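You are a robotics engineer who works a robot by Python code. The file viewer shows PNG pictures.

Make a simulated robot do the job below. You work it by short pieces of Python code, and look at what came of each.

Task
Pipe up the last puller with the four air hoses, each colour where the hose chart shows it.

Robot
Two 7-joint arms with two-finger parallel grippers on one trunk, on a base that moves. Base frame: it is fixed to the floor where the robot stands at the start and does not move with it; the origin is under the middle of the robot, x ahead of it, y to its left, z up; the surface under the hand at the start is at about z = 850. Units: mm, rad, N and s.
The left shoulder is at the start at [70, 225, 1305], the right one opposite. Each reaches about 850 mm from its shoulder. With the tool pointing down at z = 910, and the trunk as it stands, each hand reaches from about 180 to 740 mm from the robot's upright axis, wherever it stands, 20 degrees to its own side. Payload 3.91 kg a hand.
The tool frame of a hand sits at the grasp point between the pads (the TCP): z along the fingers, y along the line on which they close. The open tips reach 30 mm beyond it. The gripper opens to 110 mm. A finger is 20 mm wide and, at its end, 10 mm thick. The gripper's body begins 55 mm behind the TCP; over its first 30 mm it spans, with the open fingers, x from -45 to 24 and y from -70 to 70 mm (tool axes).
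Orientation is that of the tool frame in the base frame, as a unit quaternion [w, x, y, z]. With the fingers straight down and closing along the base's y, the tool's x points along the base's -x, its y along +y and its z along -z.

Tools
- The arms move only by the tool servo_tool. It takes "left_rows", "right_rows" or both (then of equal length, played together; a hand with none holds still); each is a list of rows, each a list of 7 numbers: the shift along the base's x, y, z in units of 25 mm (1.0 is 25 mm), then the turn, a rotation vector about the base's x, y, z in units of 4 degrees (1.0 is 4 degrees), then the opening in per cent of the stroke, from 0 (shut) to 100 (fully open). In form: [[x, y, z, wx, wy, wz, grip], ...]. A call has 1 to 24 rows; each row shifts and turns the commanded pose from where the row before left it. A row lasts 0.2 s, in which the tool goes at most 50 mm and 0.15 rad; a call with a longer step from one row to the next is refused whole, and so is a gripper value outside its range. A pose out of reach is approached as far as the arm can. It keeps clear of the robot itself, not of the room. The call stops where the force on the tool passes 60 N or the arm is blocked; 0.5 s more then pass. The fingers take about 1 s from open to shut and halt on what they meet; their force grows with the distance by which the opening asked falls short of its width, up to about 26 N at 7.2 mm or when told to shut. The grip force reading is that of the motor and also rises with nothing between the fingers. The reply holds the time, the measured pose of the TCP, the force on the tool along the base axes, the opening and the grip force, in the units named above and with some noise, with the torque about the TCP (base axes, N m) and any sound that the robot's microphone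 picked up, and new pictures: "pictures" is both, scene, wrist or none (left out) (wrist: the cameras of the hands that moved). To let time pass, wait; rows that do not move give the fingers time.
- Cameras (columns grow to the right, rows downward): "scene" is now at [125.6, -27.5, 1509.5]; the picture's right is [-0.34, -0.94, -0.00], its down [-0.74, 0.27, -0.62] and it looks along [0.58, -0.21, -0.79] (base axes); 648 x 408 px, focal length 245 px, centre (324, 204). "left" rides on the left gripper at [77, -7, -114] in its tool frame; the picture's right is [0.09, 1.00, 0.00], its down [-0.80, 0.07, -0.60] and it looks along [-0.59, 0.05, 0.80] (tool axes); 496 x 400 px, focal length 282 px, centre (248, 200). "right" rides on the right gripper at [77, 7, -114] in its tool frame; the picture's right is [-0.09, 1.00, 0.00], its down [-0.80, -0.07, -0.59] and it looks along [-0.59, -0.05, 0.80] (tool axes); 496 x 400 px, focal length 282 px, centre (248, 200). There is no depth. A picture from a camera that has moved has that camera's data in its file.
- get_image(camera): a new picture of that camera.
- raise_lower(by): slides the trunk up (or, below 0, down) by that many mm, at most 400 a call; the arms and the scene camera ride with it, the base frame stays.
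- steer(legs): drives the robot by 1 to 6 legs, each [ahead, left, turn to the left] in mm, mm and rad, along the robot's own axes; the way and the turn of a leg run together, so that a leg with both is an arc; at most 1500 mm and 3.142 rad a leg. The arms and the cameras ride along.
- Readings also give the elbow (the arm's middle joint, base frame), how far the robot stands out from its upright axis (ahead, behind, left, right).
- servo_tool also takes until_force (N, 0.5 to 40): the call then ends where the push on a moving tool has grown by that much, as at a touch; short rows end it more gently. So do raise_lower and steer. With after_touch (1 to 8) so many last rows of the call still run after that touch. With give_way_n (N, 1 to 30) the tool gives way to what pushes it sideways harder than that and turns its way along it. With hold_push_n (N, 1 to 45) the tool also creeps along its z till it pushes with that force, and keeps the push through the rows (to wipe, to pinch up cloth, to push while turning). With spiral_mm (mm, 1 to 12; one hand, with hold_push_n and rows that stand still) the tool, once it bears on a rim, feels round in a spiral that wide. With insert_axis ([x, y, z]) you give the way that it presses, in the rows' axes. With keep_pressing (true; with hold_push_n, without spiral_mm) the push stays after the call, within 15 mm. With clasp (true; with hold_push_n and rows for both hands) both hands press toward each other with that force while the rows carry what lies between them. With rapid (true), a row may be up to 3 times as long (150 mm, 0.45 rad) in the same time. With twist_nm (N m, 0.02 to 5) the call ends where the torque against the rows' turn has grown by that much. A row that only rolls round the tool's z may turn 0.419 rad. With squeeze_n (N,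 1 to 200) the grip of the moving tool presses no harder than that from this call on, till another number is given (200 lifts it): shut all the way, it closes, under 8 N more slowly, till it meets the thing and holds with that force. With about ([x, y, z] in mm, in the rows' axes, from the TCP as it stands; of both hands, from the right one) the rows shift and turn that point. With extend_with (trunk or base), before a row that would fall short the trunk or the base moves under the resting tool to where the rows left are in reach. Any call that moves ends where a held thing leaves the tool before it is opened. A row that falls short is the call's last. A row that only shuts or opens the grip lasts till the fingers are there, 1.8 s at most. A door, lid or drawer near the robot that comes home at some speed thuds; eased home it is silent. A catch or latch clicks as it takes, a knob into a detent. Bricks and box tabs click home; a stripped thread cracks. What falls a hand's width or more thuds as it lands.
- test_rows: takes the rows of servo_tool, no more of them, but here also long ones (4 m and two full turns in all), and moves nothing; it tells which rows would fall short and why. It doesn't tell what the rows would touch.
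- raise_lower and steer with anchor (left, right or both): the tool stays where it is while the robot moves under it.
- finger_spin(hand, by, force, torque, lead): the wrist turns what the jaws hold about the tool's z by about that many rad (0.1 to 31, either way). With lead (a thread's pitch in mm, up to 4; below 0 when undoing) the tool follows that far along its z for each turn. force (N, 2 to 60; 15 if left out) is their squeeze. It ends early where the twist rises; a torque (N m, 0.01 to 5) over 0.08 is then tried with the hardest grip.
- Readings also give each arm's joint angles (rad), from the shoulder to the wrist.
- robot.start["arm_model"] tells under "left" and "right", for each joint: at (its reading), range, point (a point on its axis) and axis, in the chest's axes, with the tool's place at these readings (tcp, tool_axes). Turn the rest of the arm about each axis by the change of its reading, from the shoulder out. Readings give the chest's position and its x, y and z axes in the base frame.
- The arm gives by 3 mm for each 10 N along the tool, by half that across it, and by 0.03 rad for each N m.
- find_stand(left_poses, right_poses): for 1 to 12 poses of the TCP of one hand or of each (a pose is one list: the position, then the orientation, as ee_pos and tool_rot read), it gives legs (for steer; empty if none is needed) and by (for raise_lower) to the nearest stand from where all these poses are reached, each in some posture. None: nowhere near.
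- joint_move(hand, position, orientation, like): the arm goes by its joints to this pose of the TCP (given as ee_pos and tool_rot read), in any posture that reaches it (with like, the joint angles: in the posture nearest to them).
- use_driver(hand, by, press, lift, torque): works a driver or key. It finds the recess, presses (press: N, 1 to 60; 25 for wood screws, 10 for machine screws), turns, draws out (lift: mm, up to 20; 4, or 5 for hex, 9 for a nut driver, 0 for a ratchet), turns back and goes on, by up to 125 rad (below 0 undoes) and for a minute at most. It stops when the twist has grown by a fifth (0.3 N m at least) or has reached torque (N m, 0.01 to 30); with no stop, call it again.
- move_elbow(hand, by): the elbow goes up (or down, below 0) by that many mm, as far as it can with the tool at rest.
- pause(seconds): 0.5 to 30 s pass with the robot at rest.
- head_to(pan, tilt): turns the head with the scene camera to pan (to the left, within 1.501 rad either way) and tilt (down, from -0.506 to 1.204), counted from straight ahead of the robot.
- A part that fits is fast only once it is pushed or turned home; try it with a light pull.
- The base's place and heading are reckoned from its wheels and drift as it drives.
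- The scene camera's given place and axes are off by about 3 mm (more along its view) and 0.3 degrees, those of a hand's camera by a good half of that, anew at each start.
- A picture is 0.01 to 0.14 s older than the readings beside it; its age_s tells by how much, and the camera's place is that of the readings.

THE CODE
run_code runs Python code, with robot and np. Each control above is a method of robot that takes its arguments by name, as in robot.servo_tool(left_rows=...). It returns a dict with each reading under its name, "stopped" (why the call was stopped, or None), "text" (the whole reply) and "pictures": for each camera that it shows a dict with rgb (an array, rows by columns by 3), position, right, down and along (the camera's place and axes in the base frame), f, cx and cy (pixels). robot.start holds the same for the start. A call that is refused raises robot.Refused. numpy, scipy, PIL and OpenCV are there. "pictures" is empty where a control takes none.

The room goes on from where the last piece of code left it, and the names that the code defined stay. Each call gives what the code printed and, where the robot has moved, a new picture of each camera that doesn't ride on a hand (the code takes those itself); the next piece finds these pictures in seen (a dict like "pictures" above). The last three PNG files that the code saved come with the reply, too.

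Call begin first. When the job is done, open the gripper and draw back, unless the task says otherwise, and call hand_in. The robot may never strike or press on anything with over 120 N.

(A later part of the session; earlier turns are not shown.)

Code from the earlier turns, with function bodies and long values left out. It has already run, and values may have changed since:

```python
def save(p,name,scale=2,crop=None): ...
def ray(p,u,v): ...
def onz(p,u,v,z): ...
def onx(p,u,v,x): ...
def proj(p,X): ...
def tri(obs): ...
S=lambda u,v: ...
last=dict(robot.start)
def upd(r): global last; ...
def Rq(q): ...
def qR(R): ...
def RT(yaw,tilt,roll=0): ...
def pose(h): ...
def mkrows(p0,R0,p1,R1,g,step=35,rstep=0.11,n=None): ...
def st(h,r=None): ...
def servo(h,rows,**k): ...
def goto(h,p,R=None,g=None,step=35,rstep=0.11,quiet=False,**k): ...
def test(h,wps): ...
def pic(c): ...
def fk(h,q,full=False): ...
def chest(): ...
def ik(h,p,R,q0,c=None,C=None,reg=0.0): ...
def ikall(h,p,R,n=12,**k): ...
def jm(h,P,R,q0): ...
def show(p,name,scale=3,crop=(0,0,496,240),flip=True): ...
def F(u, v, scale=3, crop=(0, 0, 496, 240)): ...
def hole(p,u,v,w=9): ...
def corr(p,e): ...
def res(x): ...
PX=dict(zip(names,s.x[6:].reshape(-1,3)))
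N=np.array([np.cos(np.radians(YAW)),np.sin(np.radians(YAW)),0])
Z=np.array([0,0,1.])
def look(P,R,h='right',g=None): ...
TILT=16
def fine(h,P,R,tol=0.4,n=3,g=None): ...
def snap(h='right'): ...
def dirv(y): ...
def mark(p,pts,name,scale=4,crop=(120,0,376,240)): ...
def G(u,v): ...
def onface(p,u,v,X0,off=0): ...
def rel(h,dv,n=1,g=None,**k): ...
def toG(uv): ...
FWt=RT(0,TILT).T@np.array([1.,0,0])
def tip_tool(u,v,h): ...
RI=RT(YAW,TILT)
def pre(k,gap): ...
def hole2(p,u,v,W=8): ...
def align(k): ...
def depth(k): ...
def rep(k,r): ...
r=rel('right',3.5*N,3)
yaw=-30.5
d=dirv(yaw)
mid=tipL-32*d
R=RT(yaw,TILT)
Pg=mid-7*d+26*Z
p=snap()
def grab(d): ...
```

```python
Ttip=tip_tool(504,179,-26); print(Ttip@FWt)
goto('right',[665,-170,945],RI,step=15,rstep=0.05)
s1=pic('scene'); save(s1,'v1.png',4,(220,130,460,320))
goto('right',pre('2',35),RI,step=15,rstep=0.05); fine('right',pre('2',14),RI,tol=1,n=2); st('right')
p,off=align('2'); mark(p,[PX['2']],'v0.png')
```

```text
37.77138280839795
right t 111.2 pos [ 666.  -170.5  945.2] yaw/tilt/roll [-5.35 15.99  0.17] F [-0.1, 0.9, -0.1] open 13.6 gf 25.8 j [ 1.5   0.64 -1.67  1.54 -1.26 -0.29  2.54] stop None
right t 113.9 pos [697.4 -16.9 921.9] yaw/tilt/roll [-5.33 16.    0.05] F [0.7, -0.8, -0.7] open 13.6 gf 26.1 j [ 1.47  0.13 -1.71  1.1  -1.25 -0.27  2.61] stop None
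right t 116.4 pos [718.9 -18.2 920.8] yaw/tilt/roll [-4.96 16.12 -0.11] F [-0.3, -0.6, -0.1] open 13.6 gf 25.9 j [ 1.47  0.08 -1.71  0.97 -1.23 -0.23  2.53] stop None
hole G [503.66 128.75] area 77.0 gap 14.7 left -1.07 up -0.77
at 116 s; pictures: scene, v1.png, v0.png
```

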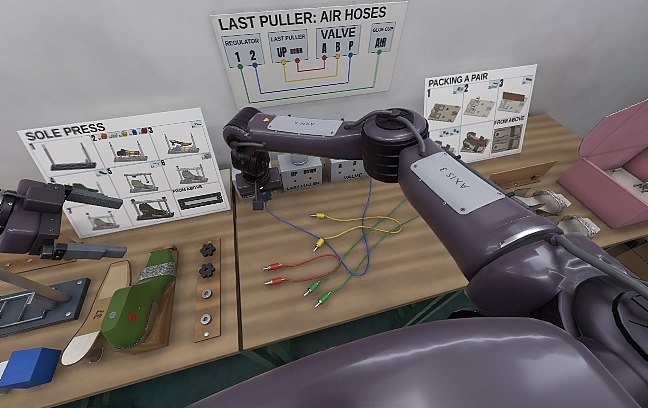

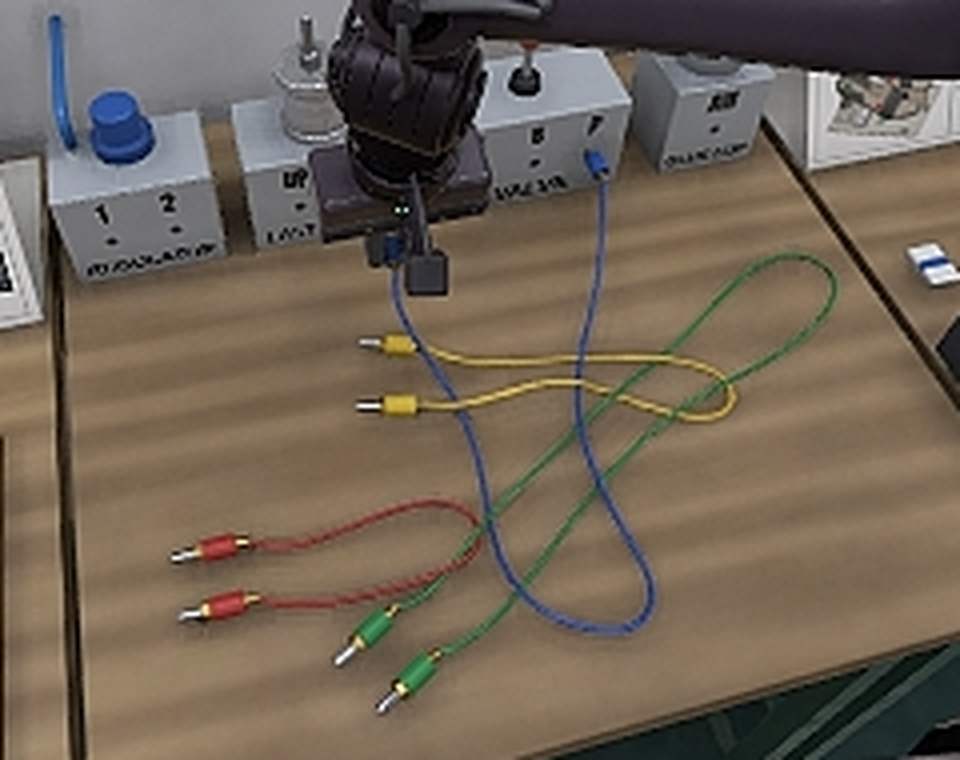

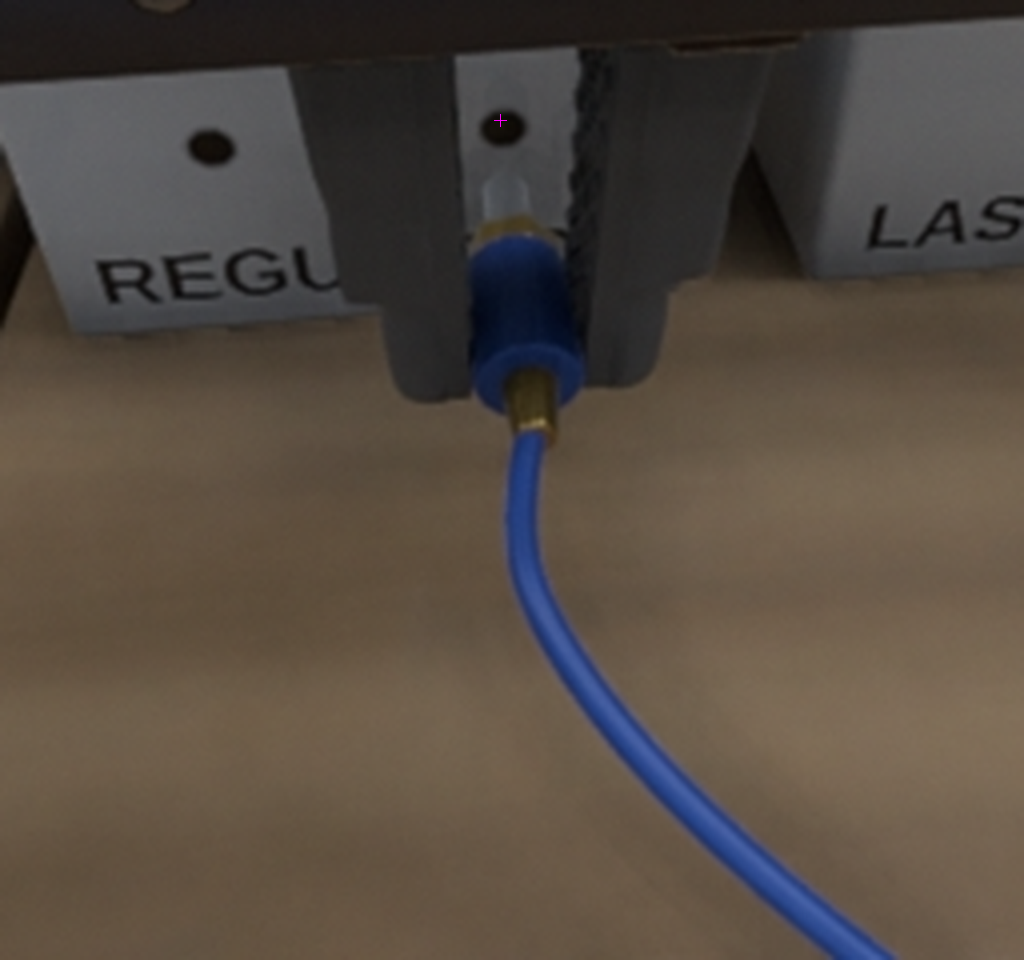

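```python
def Fn(): return np.array(last['right_ft_force'])@N
def insert(k,off):
    rel('right',off-7*N,2); upd(robot.pause(seconds=0.5))
    p,off=align(k)
    lat=off-(off@N)*N
    if np.linalg.norm(lat)>2.5: print('large offset'); return False
    snapd=False
    r=rel('right',0.7*lat+3*N,2); rep(k,r)
    for i in range(5):
        r=rel('right',3*N,3,until_force=7); rep(k,r); snapd|='snap' in r['text']
        if r['stopped'] or Fn()<-7: break
    if depth(k)@N<5: print('on the rim?'); return False
    n=0
    for i in range(12):
        r=rel('right',1.5*N,3); rep(k,r); snapd|='snap' in r['text']
        n+=snapd
        if r['stopped'] or Fn()<-20 or (n>=2 and Fn()<-10): break
    print('snap',snapd); return snapd
def tug(k):
    d0=depth(k)@N
    for i in range(12):
        r=rel('right',-1.5*N,2)
        if r['stopped'] or Fn()>4.5: break
    rep(k,r); ok=d0-depth(k)@N<1.5 and Fn()>3.5
    r=rel('right',3.2*N,3); rep(k,r); print('holds',ok); return ok
def release():
    rel('right',[0,0,0],1,g=grip_open); rel('right',-10*N+45*Z,4); st('right')
grip_open=29
ok=insert('2',off)
if ok: ok=tug('2')
p=snap(); mark(p,[],'v0.png')
```

```text
hole G [502.24 155.57] area 76.7 gap 6.2 left -0.19 up 0.01
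depth -3.0 left 2.0 up -1.7 | Fn -0.4 Fl 0.7 Fz 0.4 M [0.04, 0.01, 0.01] open 13.6  []
depth -0.6 left 1.5 up -0.8 | Fn -0.7 Fl -0.2 Fz -0.3 M [0.01, -0.03, -0.04] open 13.6  []
depth 2.5 left 1.3 up -0.1 | Fn -0.3 Fl -0.0 Fz -0.1 M [0.0, -0.03, 0.01] open 13.6  []
depth 4.0 left 0.6 up -1.3 | Fn -1.4 Fl -1.5 Fz 0.1 M [-0.06, 0.07, -0.04] open 13.6  []
depth 7.1 left 0.1 up -1.1 | Fn -3.8 Fl -2.1 Fz -0.3 M [-0.05, 0.07, -0.02] open 13.6  []
depth 10.1 left -1.5 up 0.1 | Fn -3.2 Fl -2.0 Fz 0.5 M [-0.02, 0.05, -0.08] open 13.6  []
depth 11.3 left -0.9 up -1.8 | Fn -5.0 Fl -2.9 Fz -0.3 M [-0.08, 0.13, -0.08] open 13.6  []
depth 12.9 left 0.2 up 0.3 | Fn -8.7 Fl -4.6 Fz 2.5 M [-0.09, 0.11, -0.17] open 13.6  []
depth 13.0 left 0.3 up 0.3 | Fn -9.2 Fl -5.7 Fz 0.7 M [-0.1, 0.22, -0.17] open 13.6  []
depth 13.2 left -0.5 up 0.5 | Fn -11.0 Fl -5.3 Fz 0.3 M [-0.1, 0.24, -0.14] open 13.6  []
depth 13.7 left -0.5 up 0.5 | Fn -11.7 Fl -4.9 Fz 0.5 M [-0.07, 0.23, -0.14] open 13.6  []
depth 16.5 left -0.4 up -0.8 | Fn -8.3 Fl -5.3 Fz 1.1 M [-0.11, 0.19, -0.13] open 13.6  ['heard: snap']
depth 18.1 left -0.6 up -1.3 | Fn -10.5 Fl -5.4 Fz 0.4 M [-0.07, 0.2, -0.17] open 13.6  []
snap True
depth 18.2 left -0.3 up -0.9 | Fn 7.0 Fl -3.6 Fz -0.4 M [-0.14, -0.15, -0.08] open 13.6  []
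depth 18.2 left -0.3 up -0.8 | Fn -0.5 Fl -4.2 Fz -0.1 M [-0.08, -0.02, -0.11] open 13.6  []
holds True
at 133 s; pictures: scene, v0.png
```

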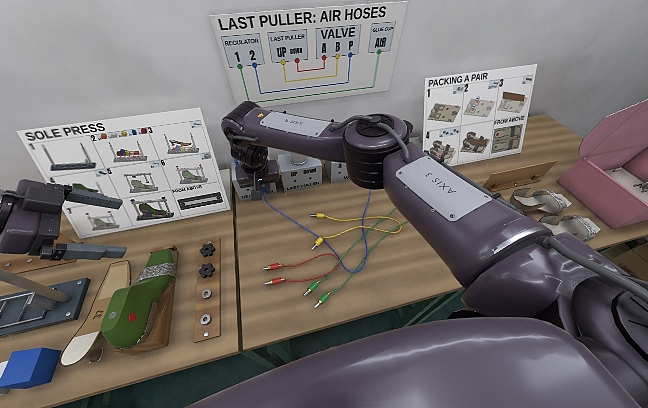

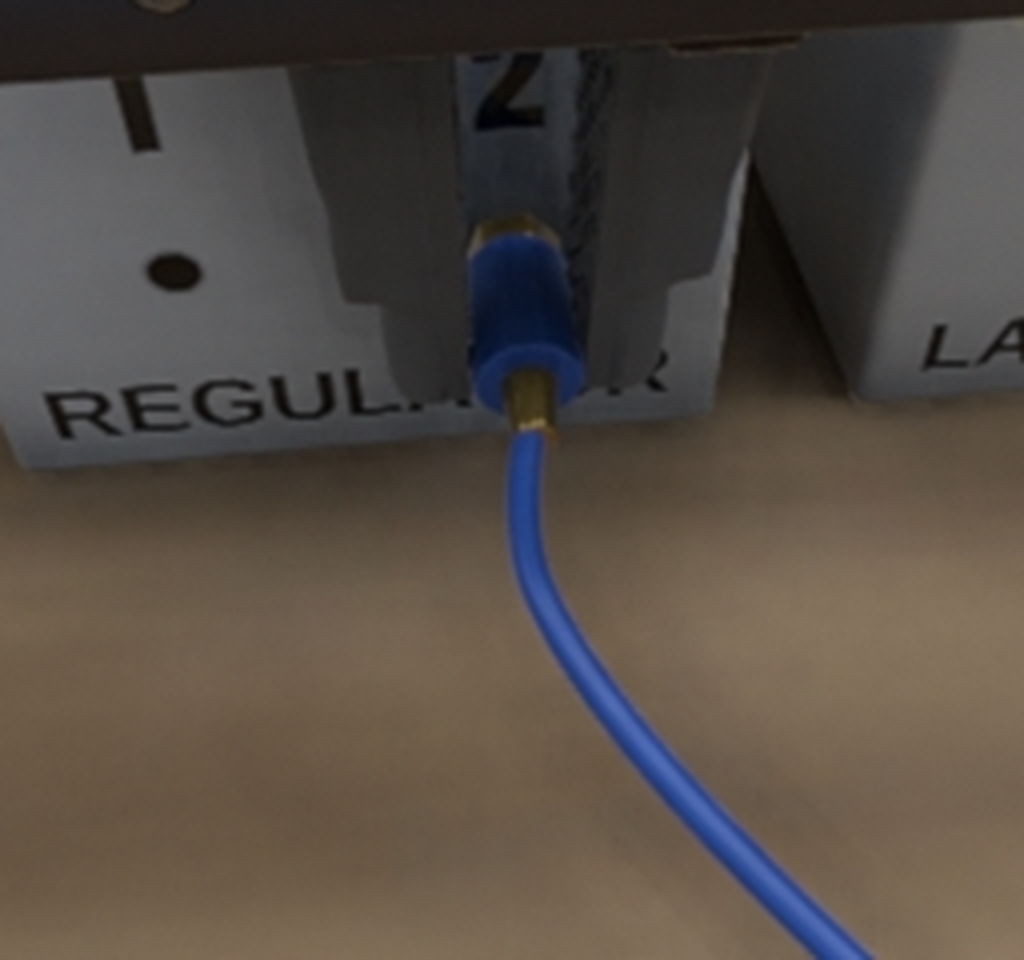

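```python
p=snap(); h=hole2(p,*G(174,272)); X=onface(p,h[0],h[1],PX['2']); print('port1',X,PX['1'])
release()
goto('right',[640,-120,1010],RT(20,TILT),g=60)
y1=look([590,-170,985],RT(60,10)); show(y1,'v0.png'); st('right')
y2=look([560,-190,985],RT(0,5)); show(y2,'v1.png'); st('right')
```

```text
port1 [775.33  23.14 895.23] [775.43  24.22 894.01]
right t 136.2 pos [739.5 -19.7 965.9] yaw/tilt/roll [-4.68 16.13 -0.5 ] F [0.1, -0.3, -0.7] open 31.7 gf 0.0 j [ 1.54  0.04 -1.69  0.87 -1.29 -0.17  2.48] stop None
right t 137.8 pos [ 639.8 -119.9 1008.5] yaw/tilt/roll [19.49 15.8   0.32] F [0.1, -0.5, -0.4] open 65.3 gf 0.1 j [ 1.65  0.64 -1.69  1.7  -1.28 -0.13  2.27] stop None
right t 140.8 pos [ 592.3 -170.9  984.7] yaw/tilt/roll [59.99  9.96 -0.19] F [0.3, 0.0, -0.3] open 65.3 gf 0.1 j [ 1.68  0.81 -1.78  1.78 -1.24  0.05  1.5 ] stop None
right t 143.9 pos [ 558.8 -188.3  985.3] yaw/tilt/roll [0.22 5.16 0.22] F [0.8, 1.0, -0.5] open 65.3 gf 0.1 j [ 1.79  0.8  -1.91  1.92 -1.3   0.    2.67] stop None
at 144 s; pictures: scene, v0.png, v1.png
```

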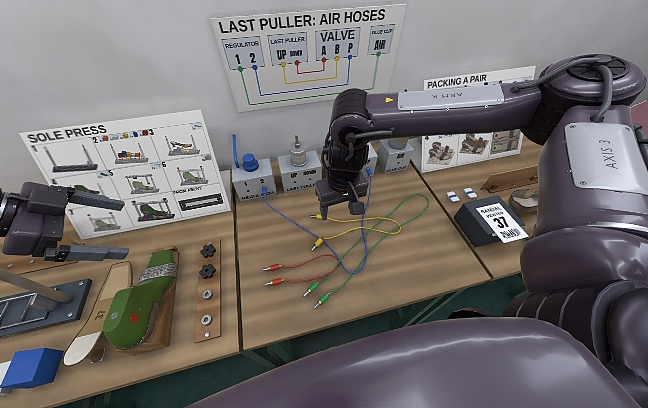

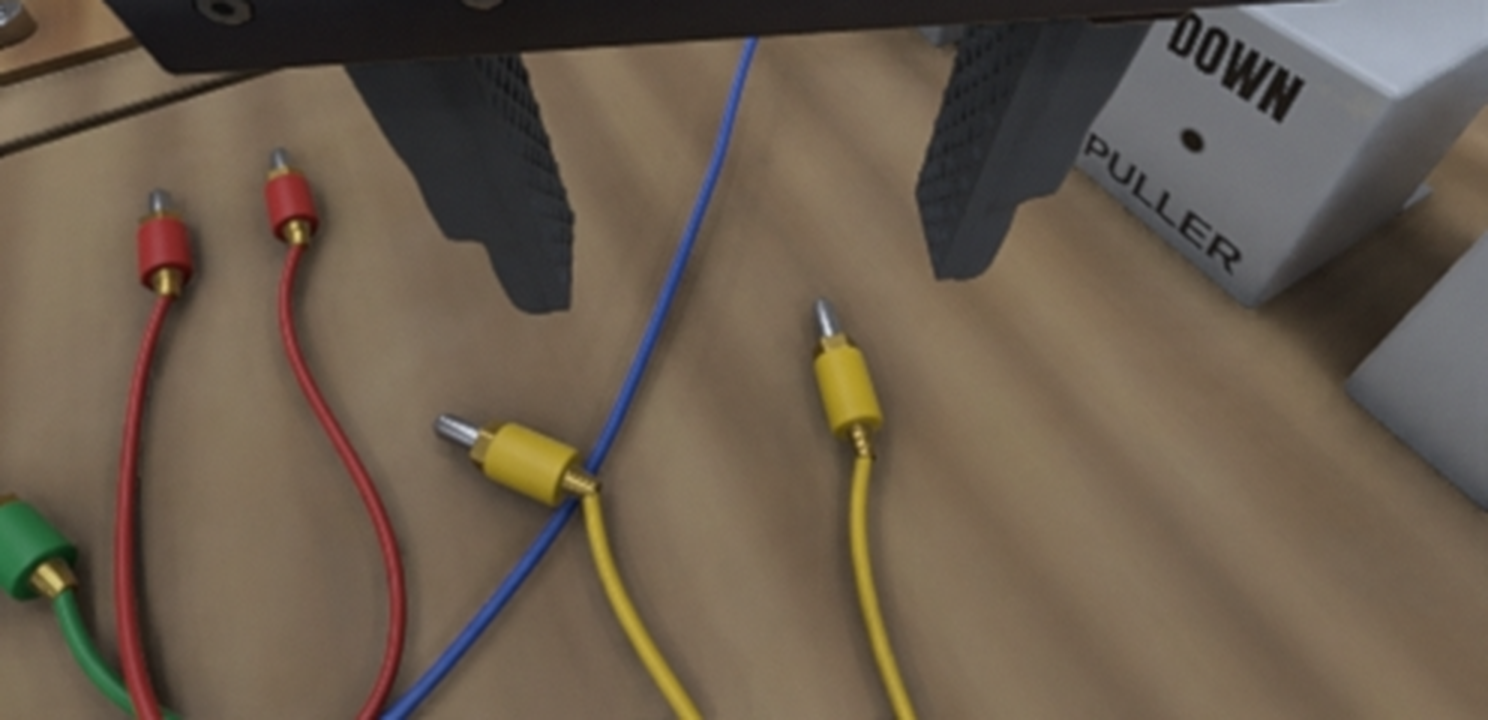

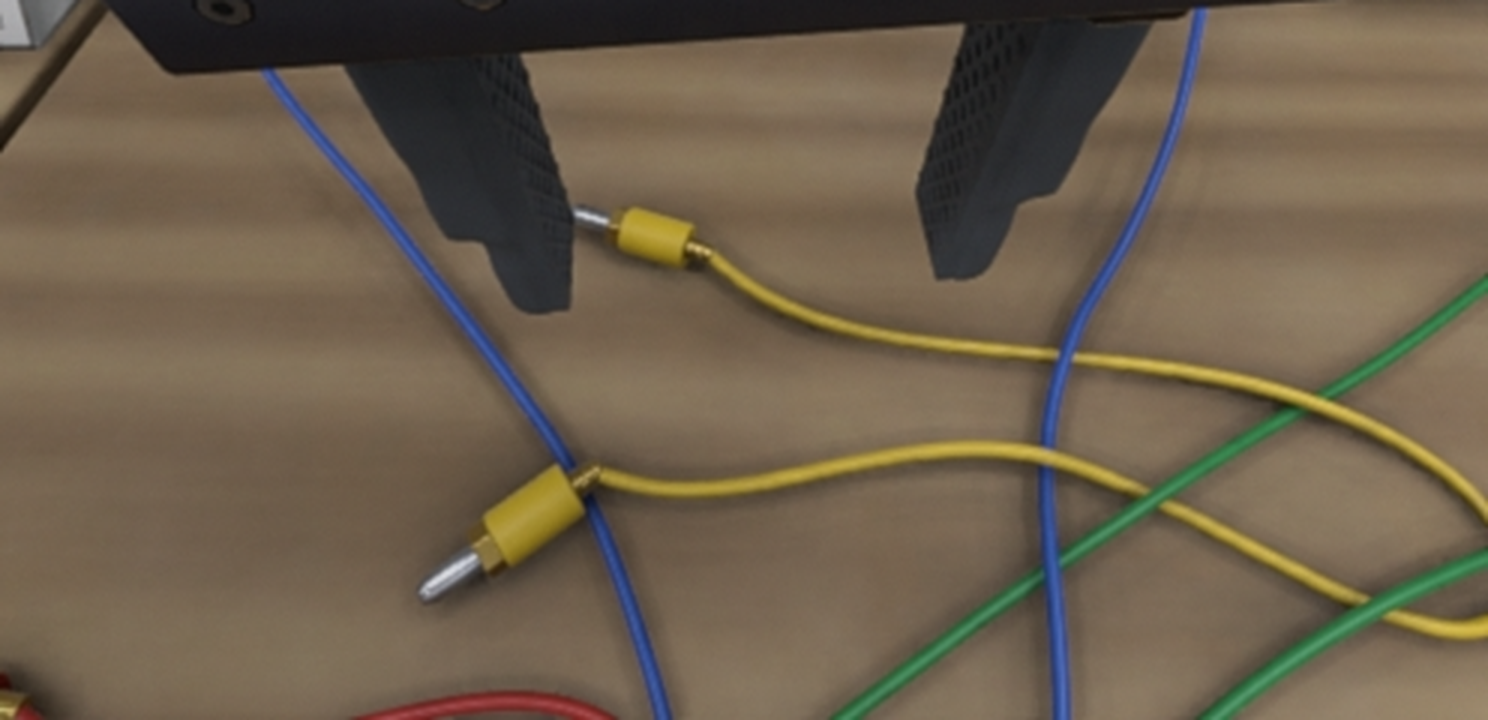

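```python
PX['1']=(PX['1']+X)/2; PX['1'][2]=894.2
def plugfrom(obs_tip,obs_tail):
    t,e1=tri(obs_tip); l,e2=tri(obs_tail); dd=t-l
    print('tip',t,e1,'tail',l,e2,'len',round(np.linalg.norm(dd),1),'yaw',round(np.degrees(np.arctan2(dd[1],dd[0])),1),'pitch',round(np.degrees(np.arcsin(dd[2]/np.linalg.norm(dd))),1))
    return t,l
tF,lF=plugfrom([(y1,*F(821,301)),(y2,*F(573,211))],[(y1,*F(864,457)),(y2,*F(711,256))])
tN,lN=plugfrom([(y1,*F(437,423)),(y2,*F(421,598))],[(y1,*F(598,488)),(y2,*F(598,472))])
print('sleeve dia',54/3*((tF+lF)/2-y1['position'])@y1['along']/282)
def over(t,l,g=31,back=7,h=22):
    global d,R,mid
    dd=t-l; yaw=np.degrees(np.arctan2(dd[1],dd[0])); d=dirv(yaw); R=RT(yaw,TILT)
    mid=(t+l)/2-5.7*d; Pg=mid-back*d; Pg[2]=882
    goto('right',Pg+65*Z,R,g=g,quiet=True); fine('right',Pg+h*Z,R,tol=1,n=2); st('right')
    p=snap(); mark(p,[t,l,mid],'v0.png'); return p
p=over(tF,lF,g=33)
```

```text
tip [ 644.12 -135.51  855.25] [array([ 0.3, -1.5]), array([0.8, 1.1])] tail [ 622.87 -181.22  853.72] [array([ 0.2, -1.7]), array([0.9, 1. ])] len 50.4 yaw 65.1 pitch 1.7
tip [ 529.67 -103.27  853.91] [array([ 0.5, -1.5]), array([1. , 1.3])] tail [ 558.42 -145.59  850.89] [array([ 0.7, -2.6]), array([1.5, 1.8])] len 51.3 yaw 124.2 pitch 3.4
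sleeve dia 15.996509814683638
right t 147.8 pos [ 627.6 -169.7  904.5] yaw/tilt/roll [65.02 16.17 -0.08] F [0.0, -0.6, 0.0] open 36.7 gf 0.0 j [ 1.65  0.73 -2.05  1.6  -0.86  0.11  1.32] stop None
at 148 s; pictures: scene, v0.png
```

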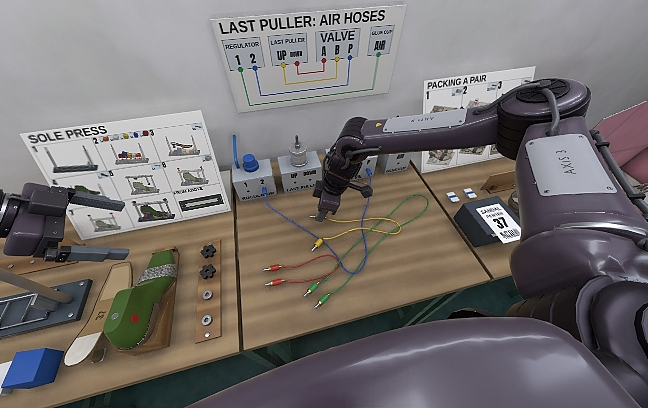

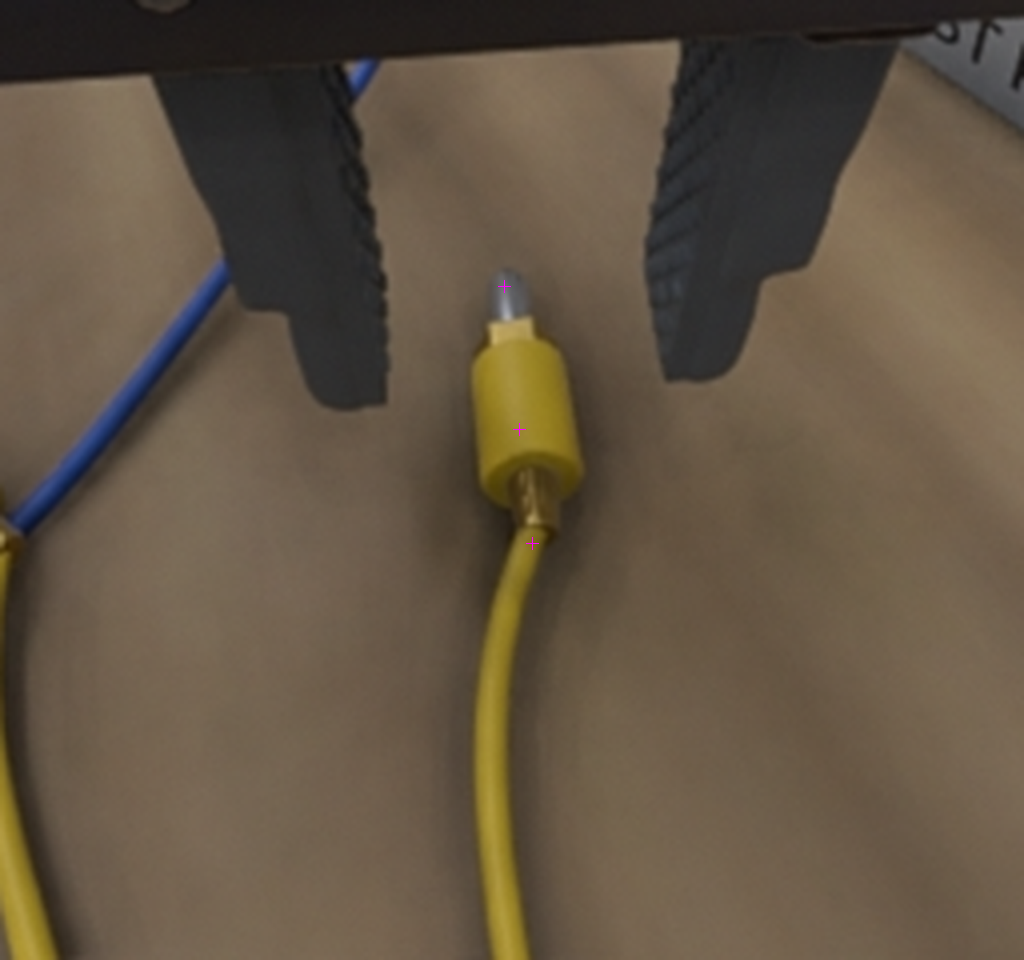

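```python
g1,g2=grab(d)
```

```text
right t 150.9 pos [ 625.4 -170.4  882.8] yaw/tilt/roll [65.02 16.17 -0.08] F [-0.1, 0.2, 0.2] open 36.7 gf 0.1 j [ 1.63  0.71 -2.09  1.58 -0.81  0.1   1.32] stop stopped in row 9 (right hand): the force on the tool changed by as much as was asked; the commanded pose now lies on the row's line, as far along as the tool got
right t 152.4 pos [ 625.  -170.3  882.6] yaw/tilt/roll [65.01 16.08 -0.02] F [-0.3, 1.1, 1.6] open 13.6 gf 26.6 j [ 1.62  0.71 -2.09  1.58 -0.81  0.11  1.32] stop None
right t 154.1 pos [ 625.6 -176.   926.8] yaw/tilt/roll [65.01 16.08 -0.02] F [0.4, 0.1, -0.7] open 13.6 gf 26.2 j [ 1.71  0.77 -2.05  1.65 -0.9   0.14  1.34] stop None
at 154 s; pictures: scene, v1.png, v2.png
```

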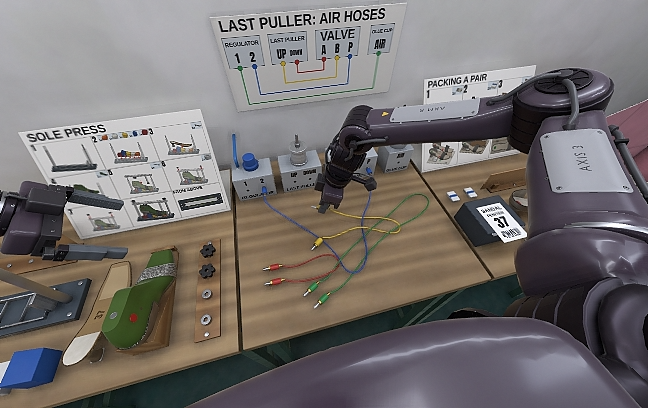

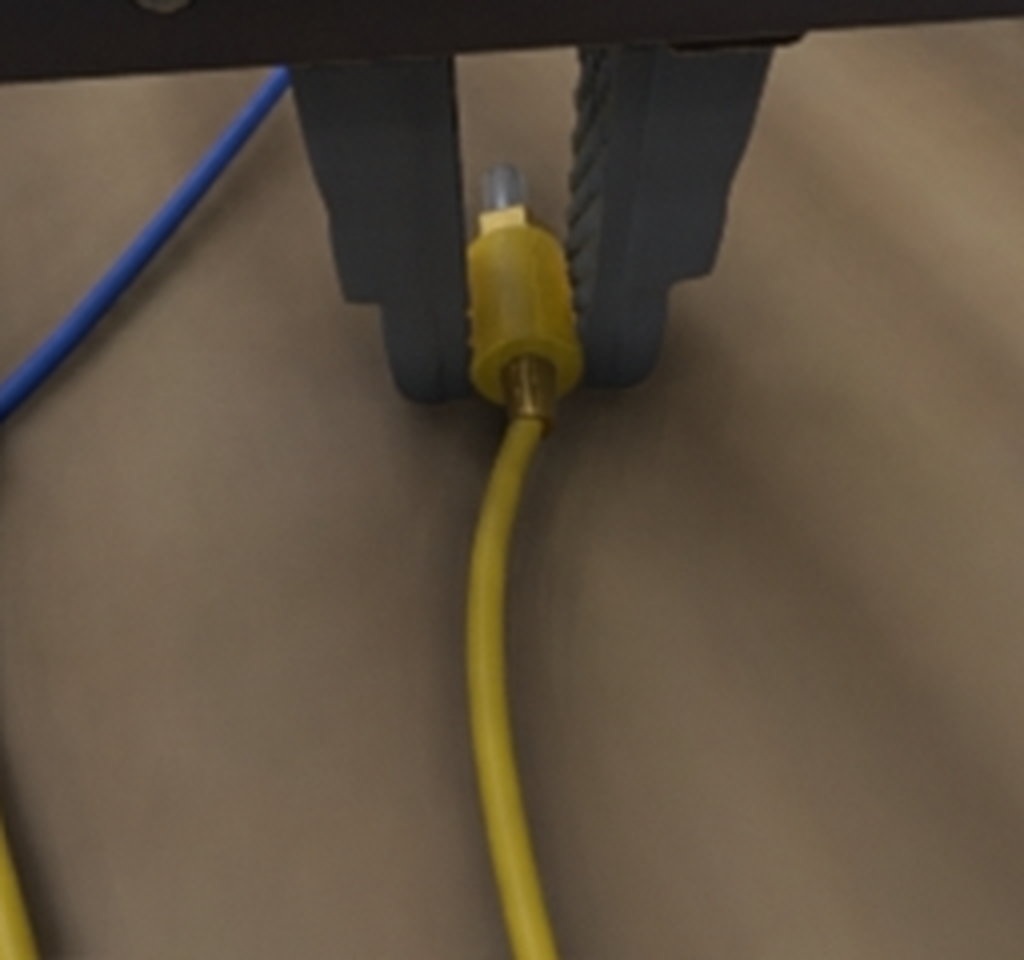

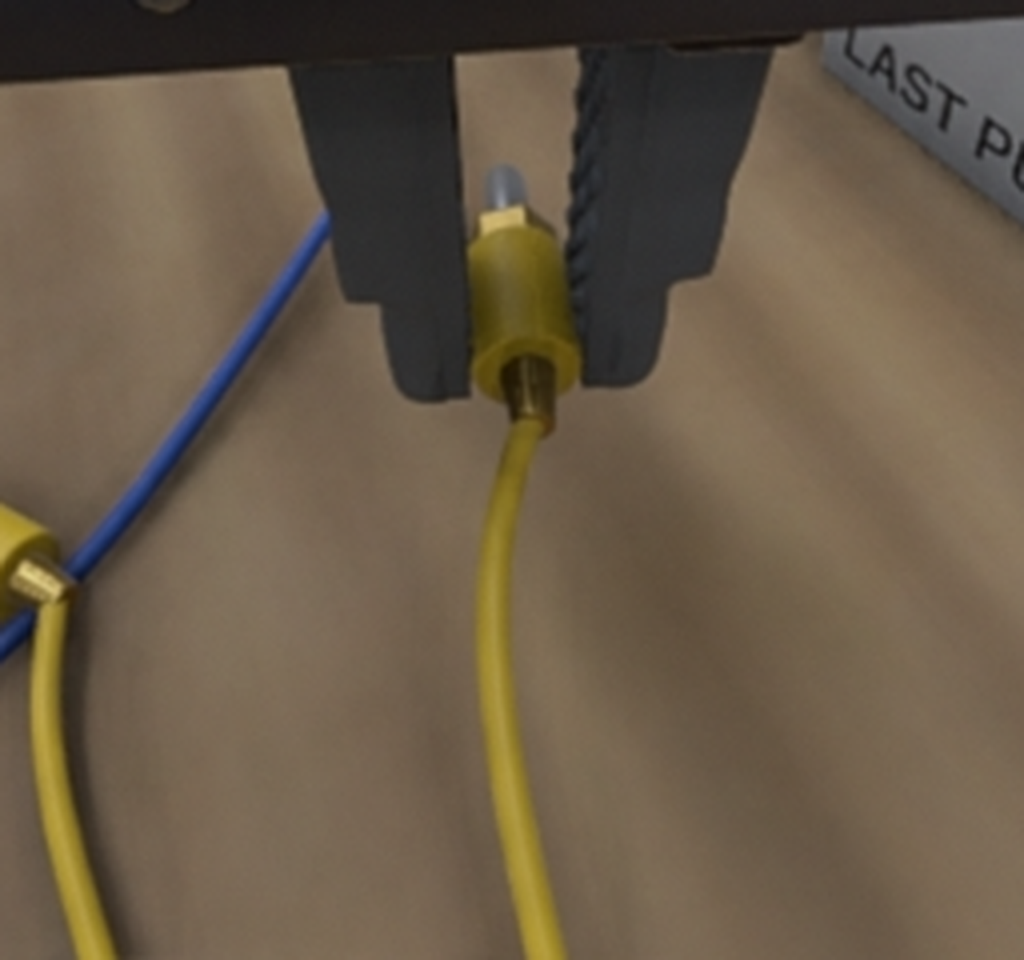

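```python
Ttip=tip_tool(503,170,-26); print(Ttip@FWt)
goto('right',[665,-235,935],RT(15,TILT),step=12,rstep=0.07)
goto('right',pre('B',28),RI,step=12,rstep=0.06); fine('right',pre('B',14),RI,tol=1,n=2); st('right')
p,off=align('B'); mark(p,[PX['B']],'v0.png')
```

```text
40.12142619003834
right t 157.2 pos [ 662.9 -235.3  933.9] yaw/tilt/roll [14.84 16.13  0.1 ] F [1.2, -1.0, -0.4] open 13.6 gf 26.0 j [ 1.68  0.81 -1.97  1.6  -1.   -0.08  2.09] stop None
right t 159.2 pos [ 677.4 -316.5  919.6] yaw/tilt/roll [-4.97 15.76 -0.01] F [0.5, 0.8, 0.1] open 13.6 gf 26.4 j [ 1.63  0.88 -1.97  1.48 -1.   -0.11  2.25] stop None
right t 161.4 pos [ 690.4 -318.9  920.4] yaw/tilt/roll [-4.83 16.12 -0.24] F [0.3, -1.1, 0.1] open 13.6 gf 26.4 j [ 1.62  0.85 -1.96  1.41 -1.   -0.09  2.23] stop None
hole G [494.48 126.22] area 74.7 gap 14.3 left 0.42 up -1.55
at 161 s; pictures: scene, v0.png
```

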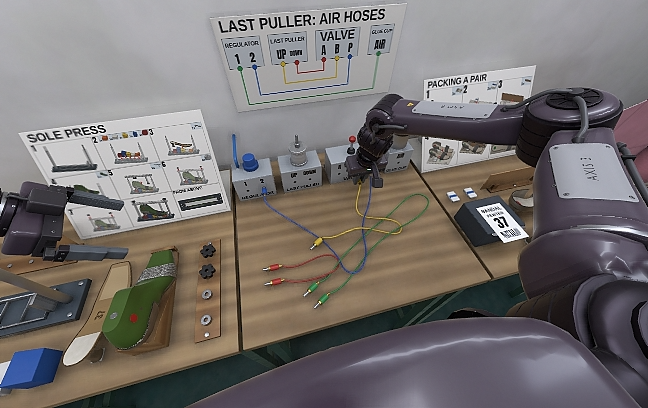

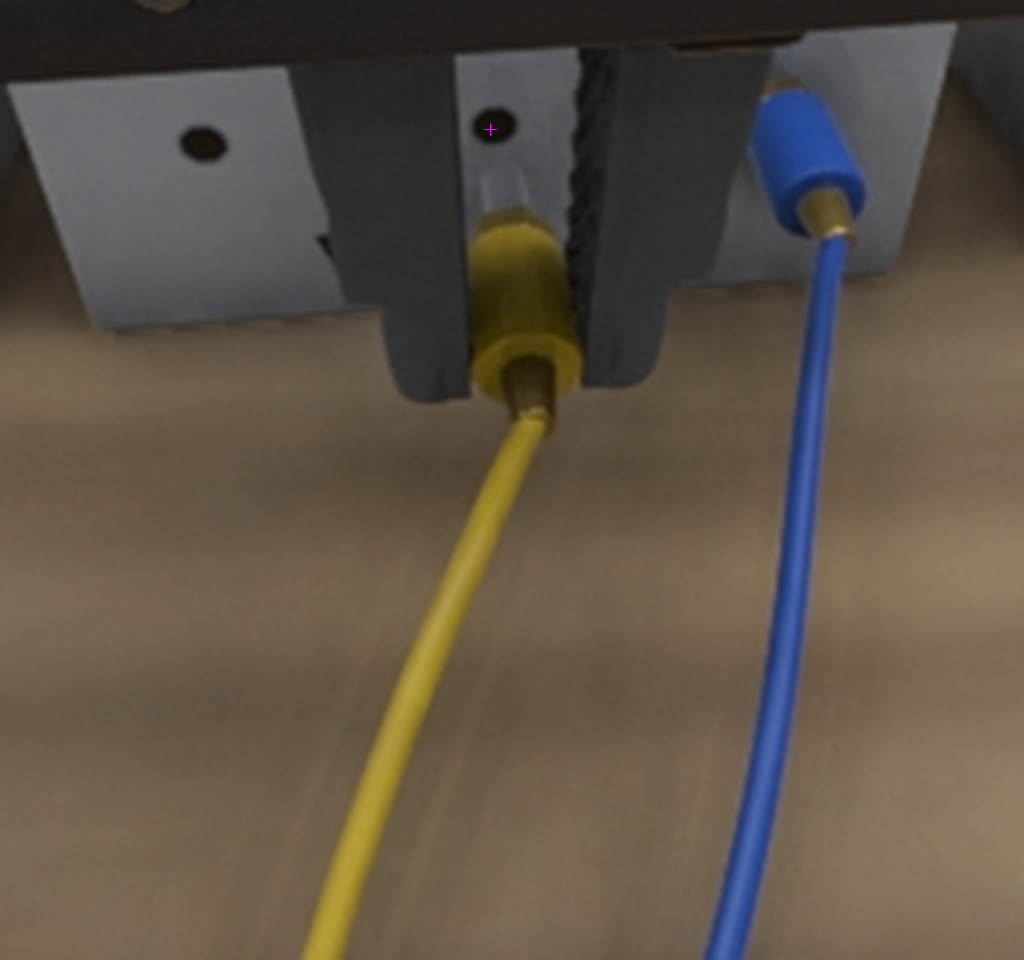

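```python
ok=insert('B',off)
if ok: ok=tug('B')
p=snap(); mark(p,[],'v0.png')
if ok:
    release()
    goto('right',[640,-250,990],RT(30,TILT),g=50)
    y1=look([545,-140,960],RT(60,8)); show(y1,'v1.png'); st('right')
    y2=look([550,-135,950],RT(124,10)); show(y2,'v2.png'); st('right')
```

```text
hole G [507.09 143.25] area 79.3 gap 6.6 left -1.21 up 0.42
depth -4.8 left 0.3 up -1.2 | Fn -0.0 Fl 0.4 Fz -0.9 M [-0.04, 0.0, -0.01] open 13.6  []
depth -1.3 left 0.5 up -1.0 | Fn 0.1 Fl -0.4 Fz -0.3 M [0.03, 0.04, -0.02] open 13.6  []
depth 2.3 left -0.5 up -1.6 | Fn 0.5 Fl 0.1 Fz -0.9 M [-0.02, 0.01, 0.02] open 13.6  []
depth 4.5 left 0.0 up -0.6 | Fn -1.0 Fl -0.3 Fz 0.9 M [-0.03, 0.01, 0.02] open 13.6  []
depth 6.6 left -0.6 up -0.8 | Fn -3.9 Fl -1.1 Fz 0.2 M [-0.01, 0.05, -0.03] open 13.6  []
depth 10.7 left -0.4 up -0.8 | Fn -3.6 Fl -0.9 Fz 0.3 M [-0.05, 0.06, -0.03] open 13.6  []
depth 11.0 left -0.4 up -0.7 | Fn -3.5 Fl -1.9 Fz -1.7 M [0.0, 0.13, -0.03] open 13.6  []
depth 10.8 left -0.4 up -0.9 | Fn -5.3 Fl -2.2 Fz 1.2 M [-0.06, 0.09, -0.06] open 13.6  []
depth 12.0 left -0.6 up -0.3 | Fn -7.4 Fl -2.4 Fz 1.7 M [-0.05, 0.07, -0.07] open 13.6  []
depth 13.2 left -0.5 up -1.1 | Fn -9.7 Fl -1.7 Fz 1.7 M [0.02, 0.15, -0.08] open 13.6  []
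depth 13.7 left -0.5 up -1.3 | Fn -10.8 Fl -1.1 Fz 0.3 M [-0.02, 0.25, -0.03] open 13.6  []
depth 16.9 left -0.1 up -1.3 | Fn -8.8 Fl -1.5 Fz 1.0 M [-0.03, 0.13, -0.04] open 13.6  ['heard: snap']
depth 17.7 left 0.2 up -1.4 | Fn -9.5 Fl -1.7 Fz 2.4 M [-0.02, 0.19, -0.11] open 13.6  []
depth 17.8 left 0.2 up -1.3 | Fn -11.7 Fl -1.5 Fz 1.2 M [-0.05, 0.18, -0.08] open 13.6  []
snap True
depth 17.9 left 0.2 up -1.2 | Fn 4.7 Fl -3.6 Fz -0.5 M [-0.08, -0.07, -0.08] open 13.6  []
depth 17.8 left 0.1 up -1.2 | Fn -1.0 Fl -4.4 Fz -1.8 M [-0.08, 0.06, -0.12] open 13.6  []
holds True
right t 180.9 pos [ 711.6 -319.2  966.1] yaw/tilt/roll [-4.93 16.09  0.47] F [0.4, 0.2, 0.4] open 31.8 gf 0.1 j [ 1.69  0.81 -1.93  1.34 -1.09 -0.02  2.2 ] stop None
right t 182.5 pos [ 642.1 -250.5  988.6] yaw/tilt/roll [29.77 16.22 -0.27] F [0.0, -0.4, -0.2] open 54.6 gf 0.1 j [ 1.81  0.94 -1.97  1.72 -1.08  0.03  1.83] stop None
right t 184.7 pos [ 545.9 -138.6  960.2] yaw/tilt/roll [60.28  7.65 -0.07] F [0.4, 0.5, -0.3] open 54.6 gf 0.1 j [ 1.75  0.73 -1.96  1.93 -1.14  0.01  1.7 ] stop None
right t 188.0 pos [ 549.5 -134.5  950. ] yaw/tilt/roll [123.72   9.8    0.17] F [0.9, 0.4, 0.0] open 54.6 gf 0.1 j [ 1.81  0.63 -2.09  1.78 -1.07  0.25  0.56] stop None
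at 188 s; pictures: scene, v0.png, v1.png, v2.png
```

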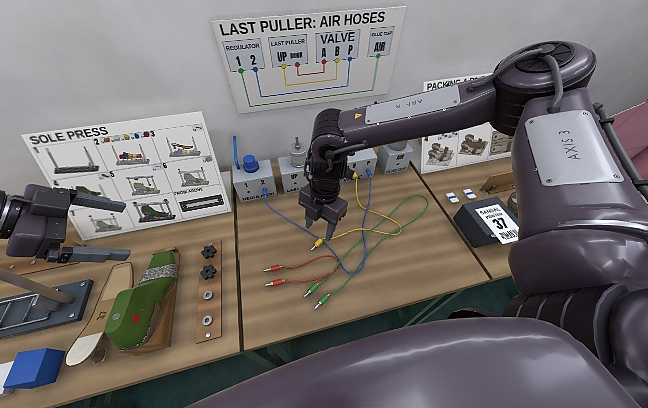

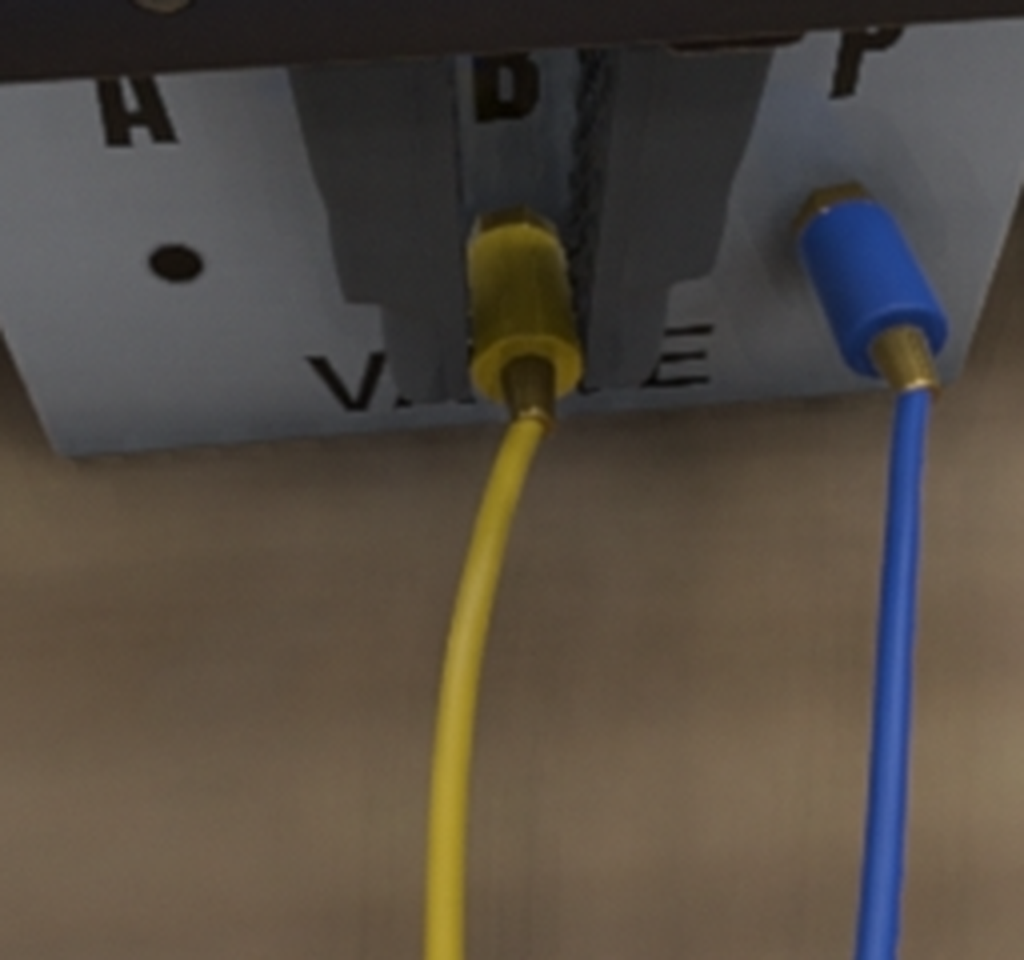

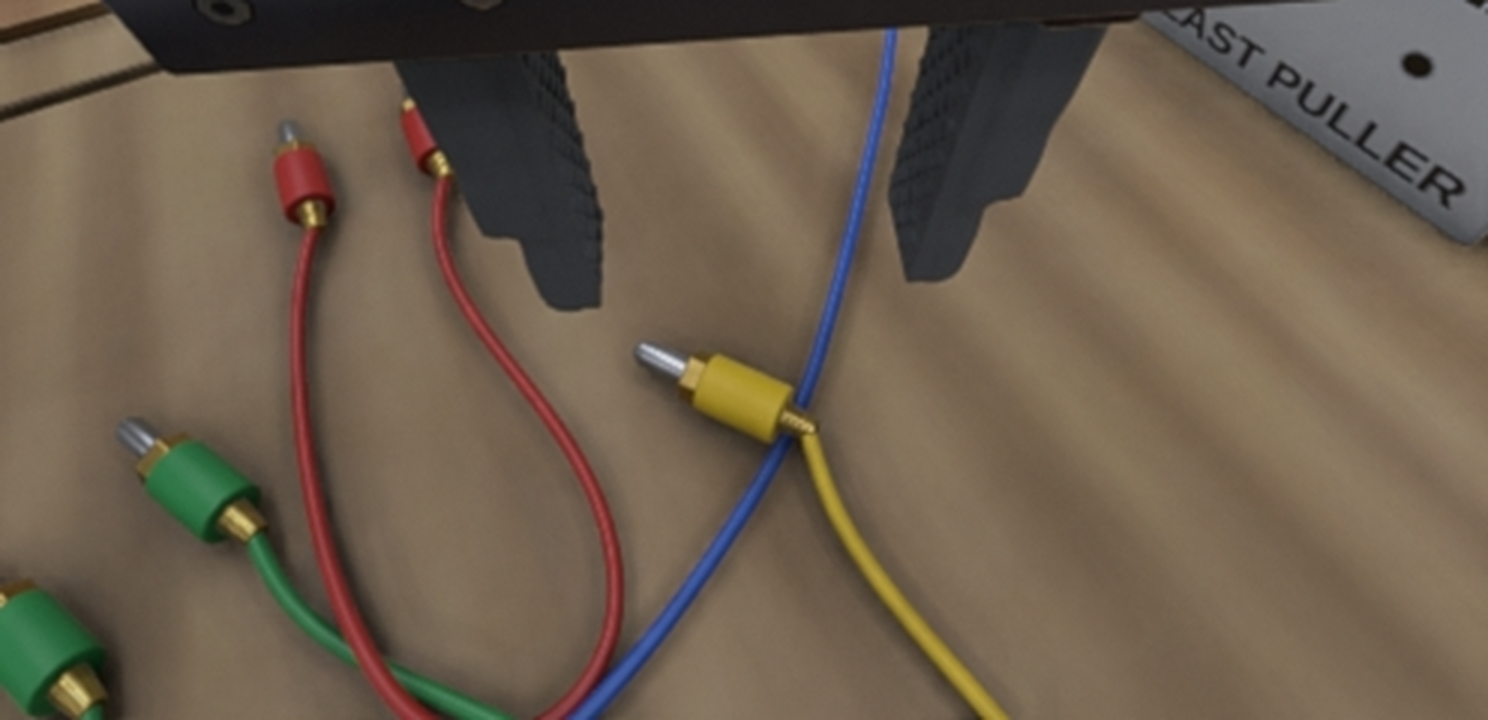

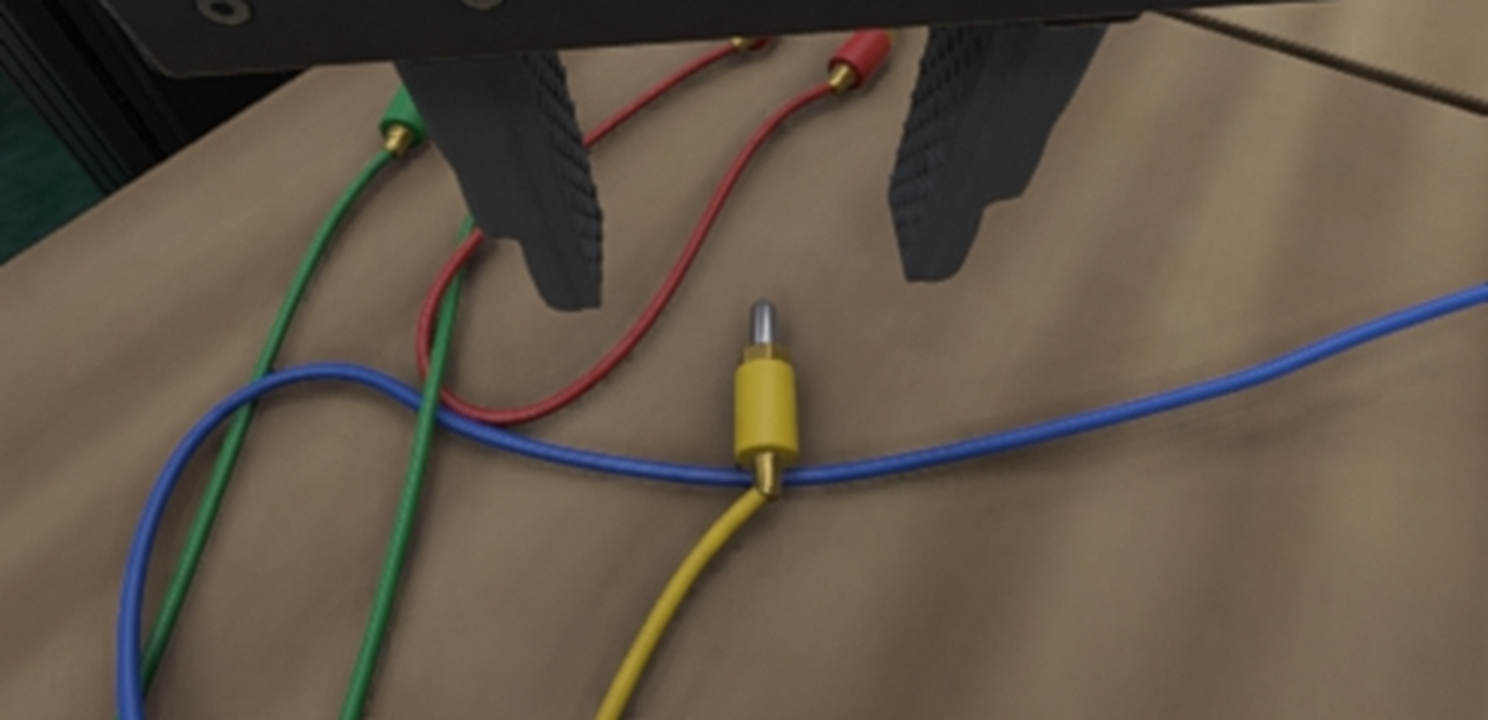

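```python
tN,lN=plugfrom([(y1,*F(637,349)),(y2,*F(763,301))],[(y1,*F(815,428)),(y2,*F(768,492))])
p=over(tN,lN,g=29,back=6)
```

```text
tip [ 534.23 -101.14  854.87] [array([0.8, 2. ]), array([ 1. , -1.9])] tail [ 559.51 -146.47  856.49] [array([1.1, 2.1]), array([ 1.3, -2.3])] len 51.9 yaw 119.2 pitch -1.8
right t 191.2 pos [ 553.3 -133.   905.4] yaw/tilt/roll [118.69  16.03   0.01] F [0.3, 0.5, 0.2] open 31.3 gf 0.0 j [ 1.69  0.66 -2.09  1.7  -0.97  0.28  0.55] stop None
at 191 s; pictures: scene, v0.png
```

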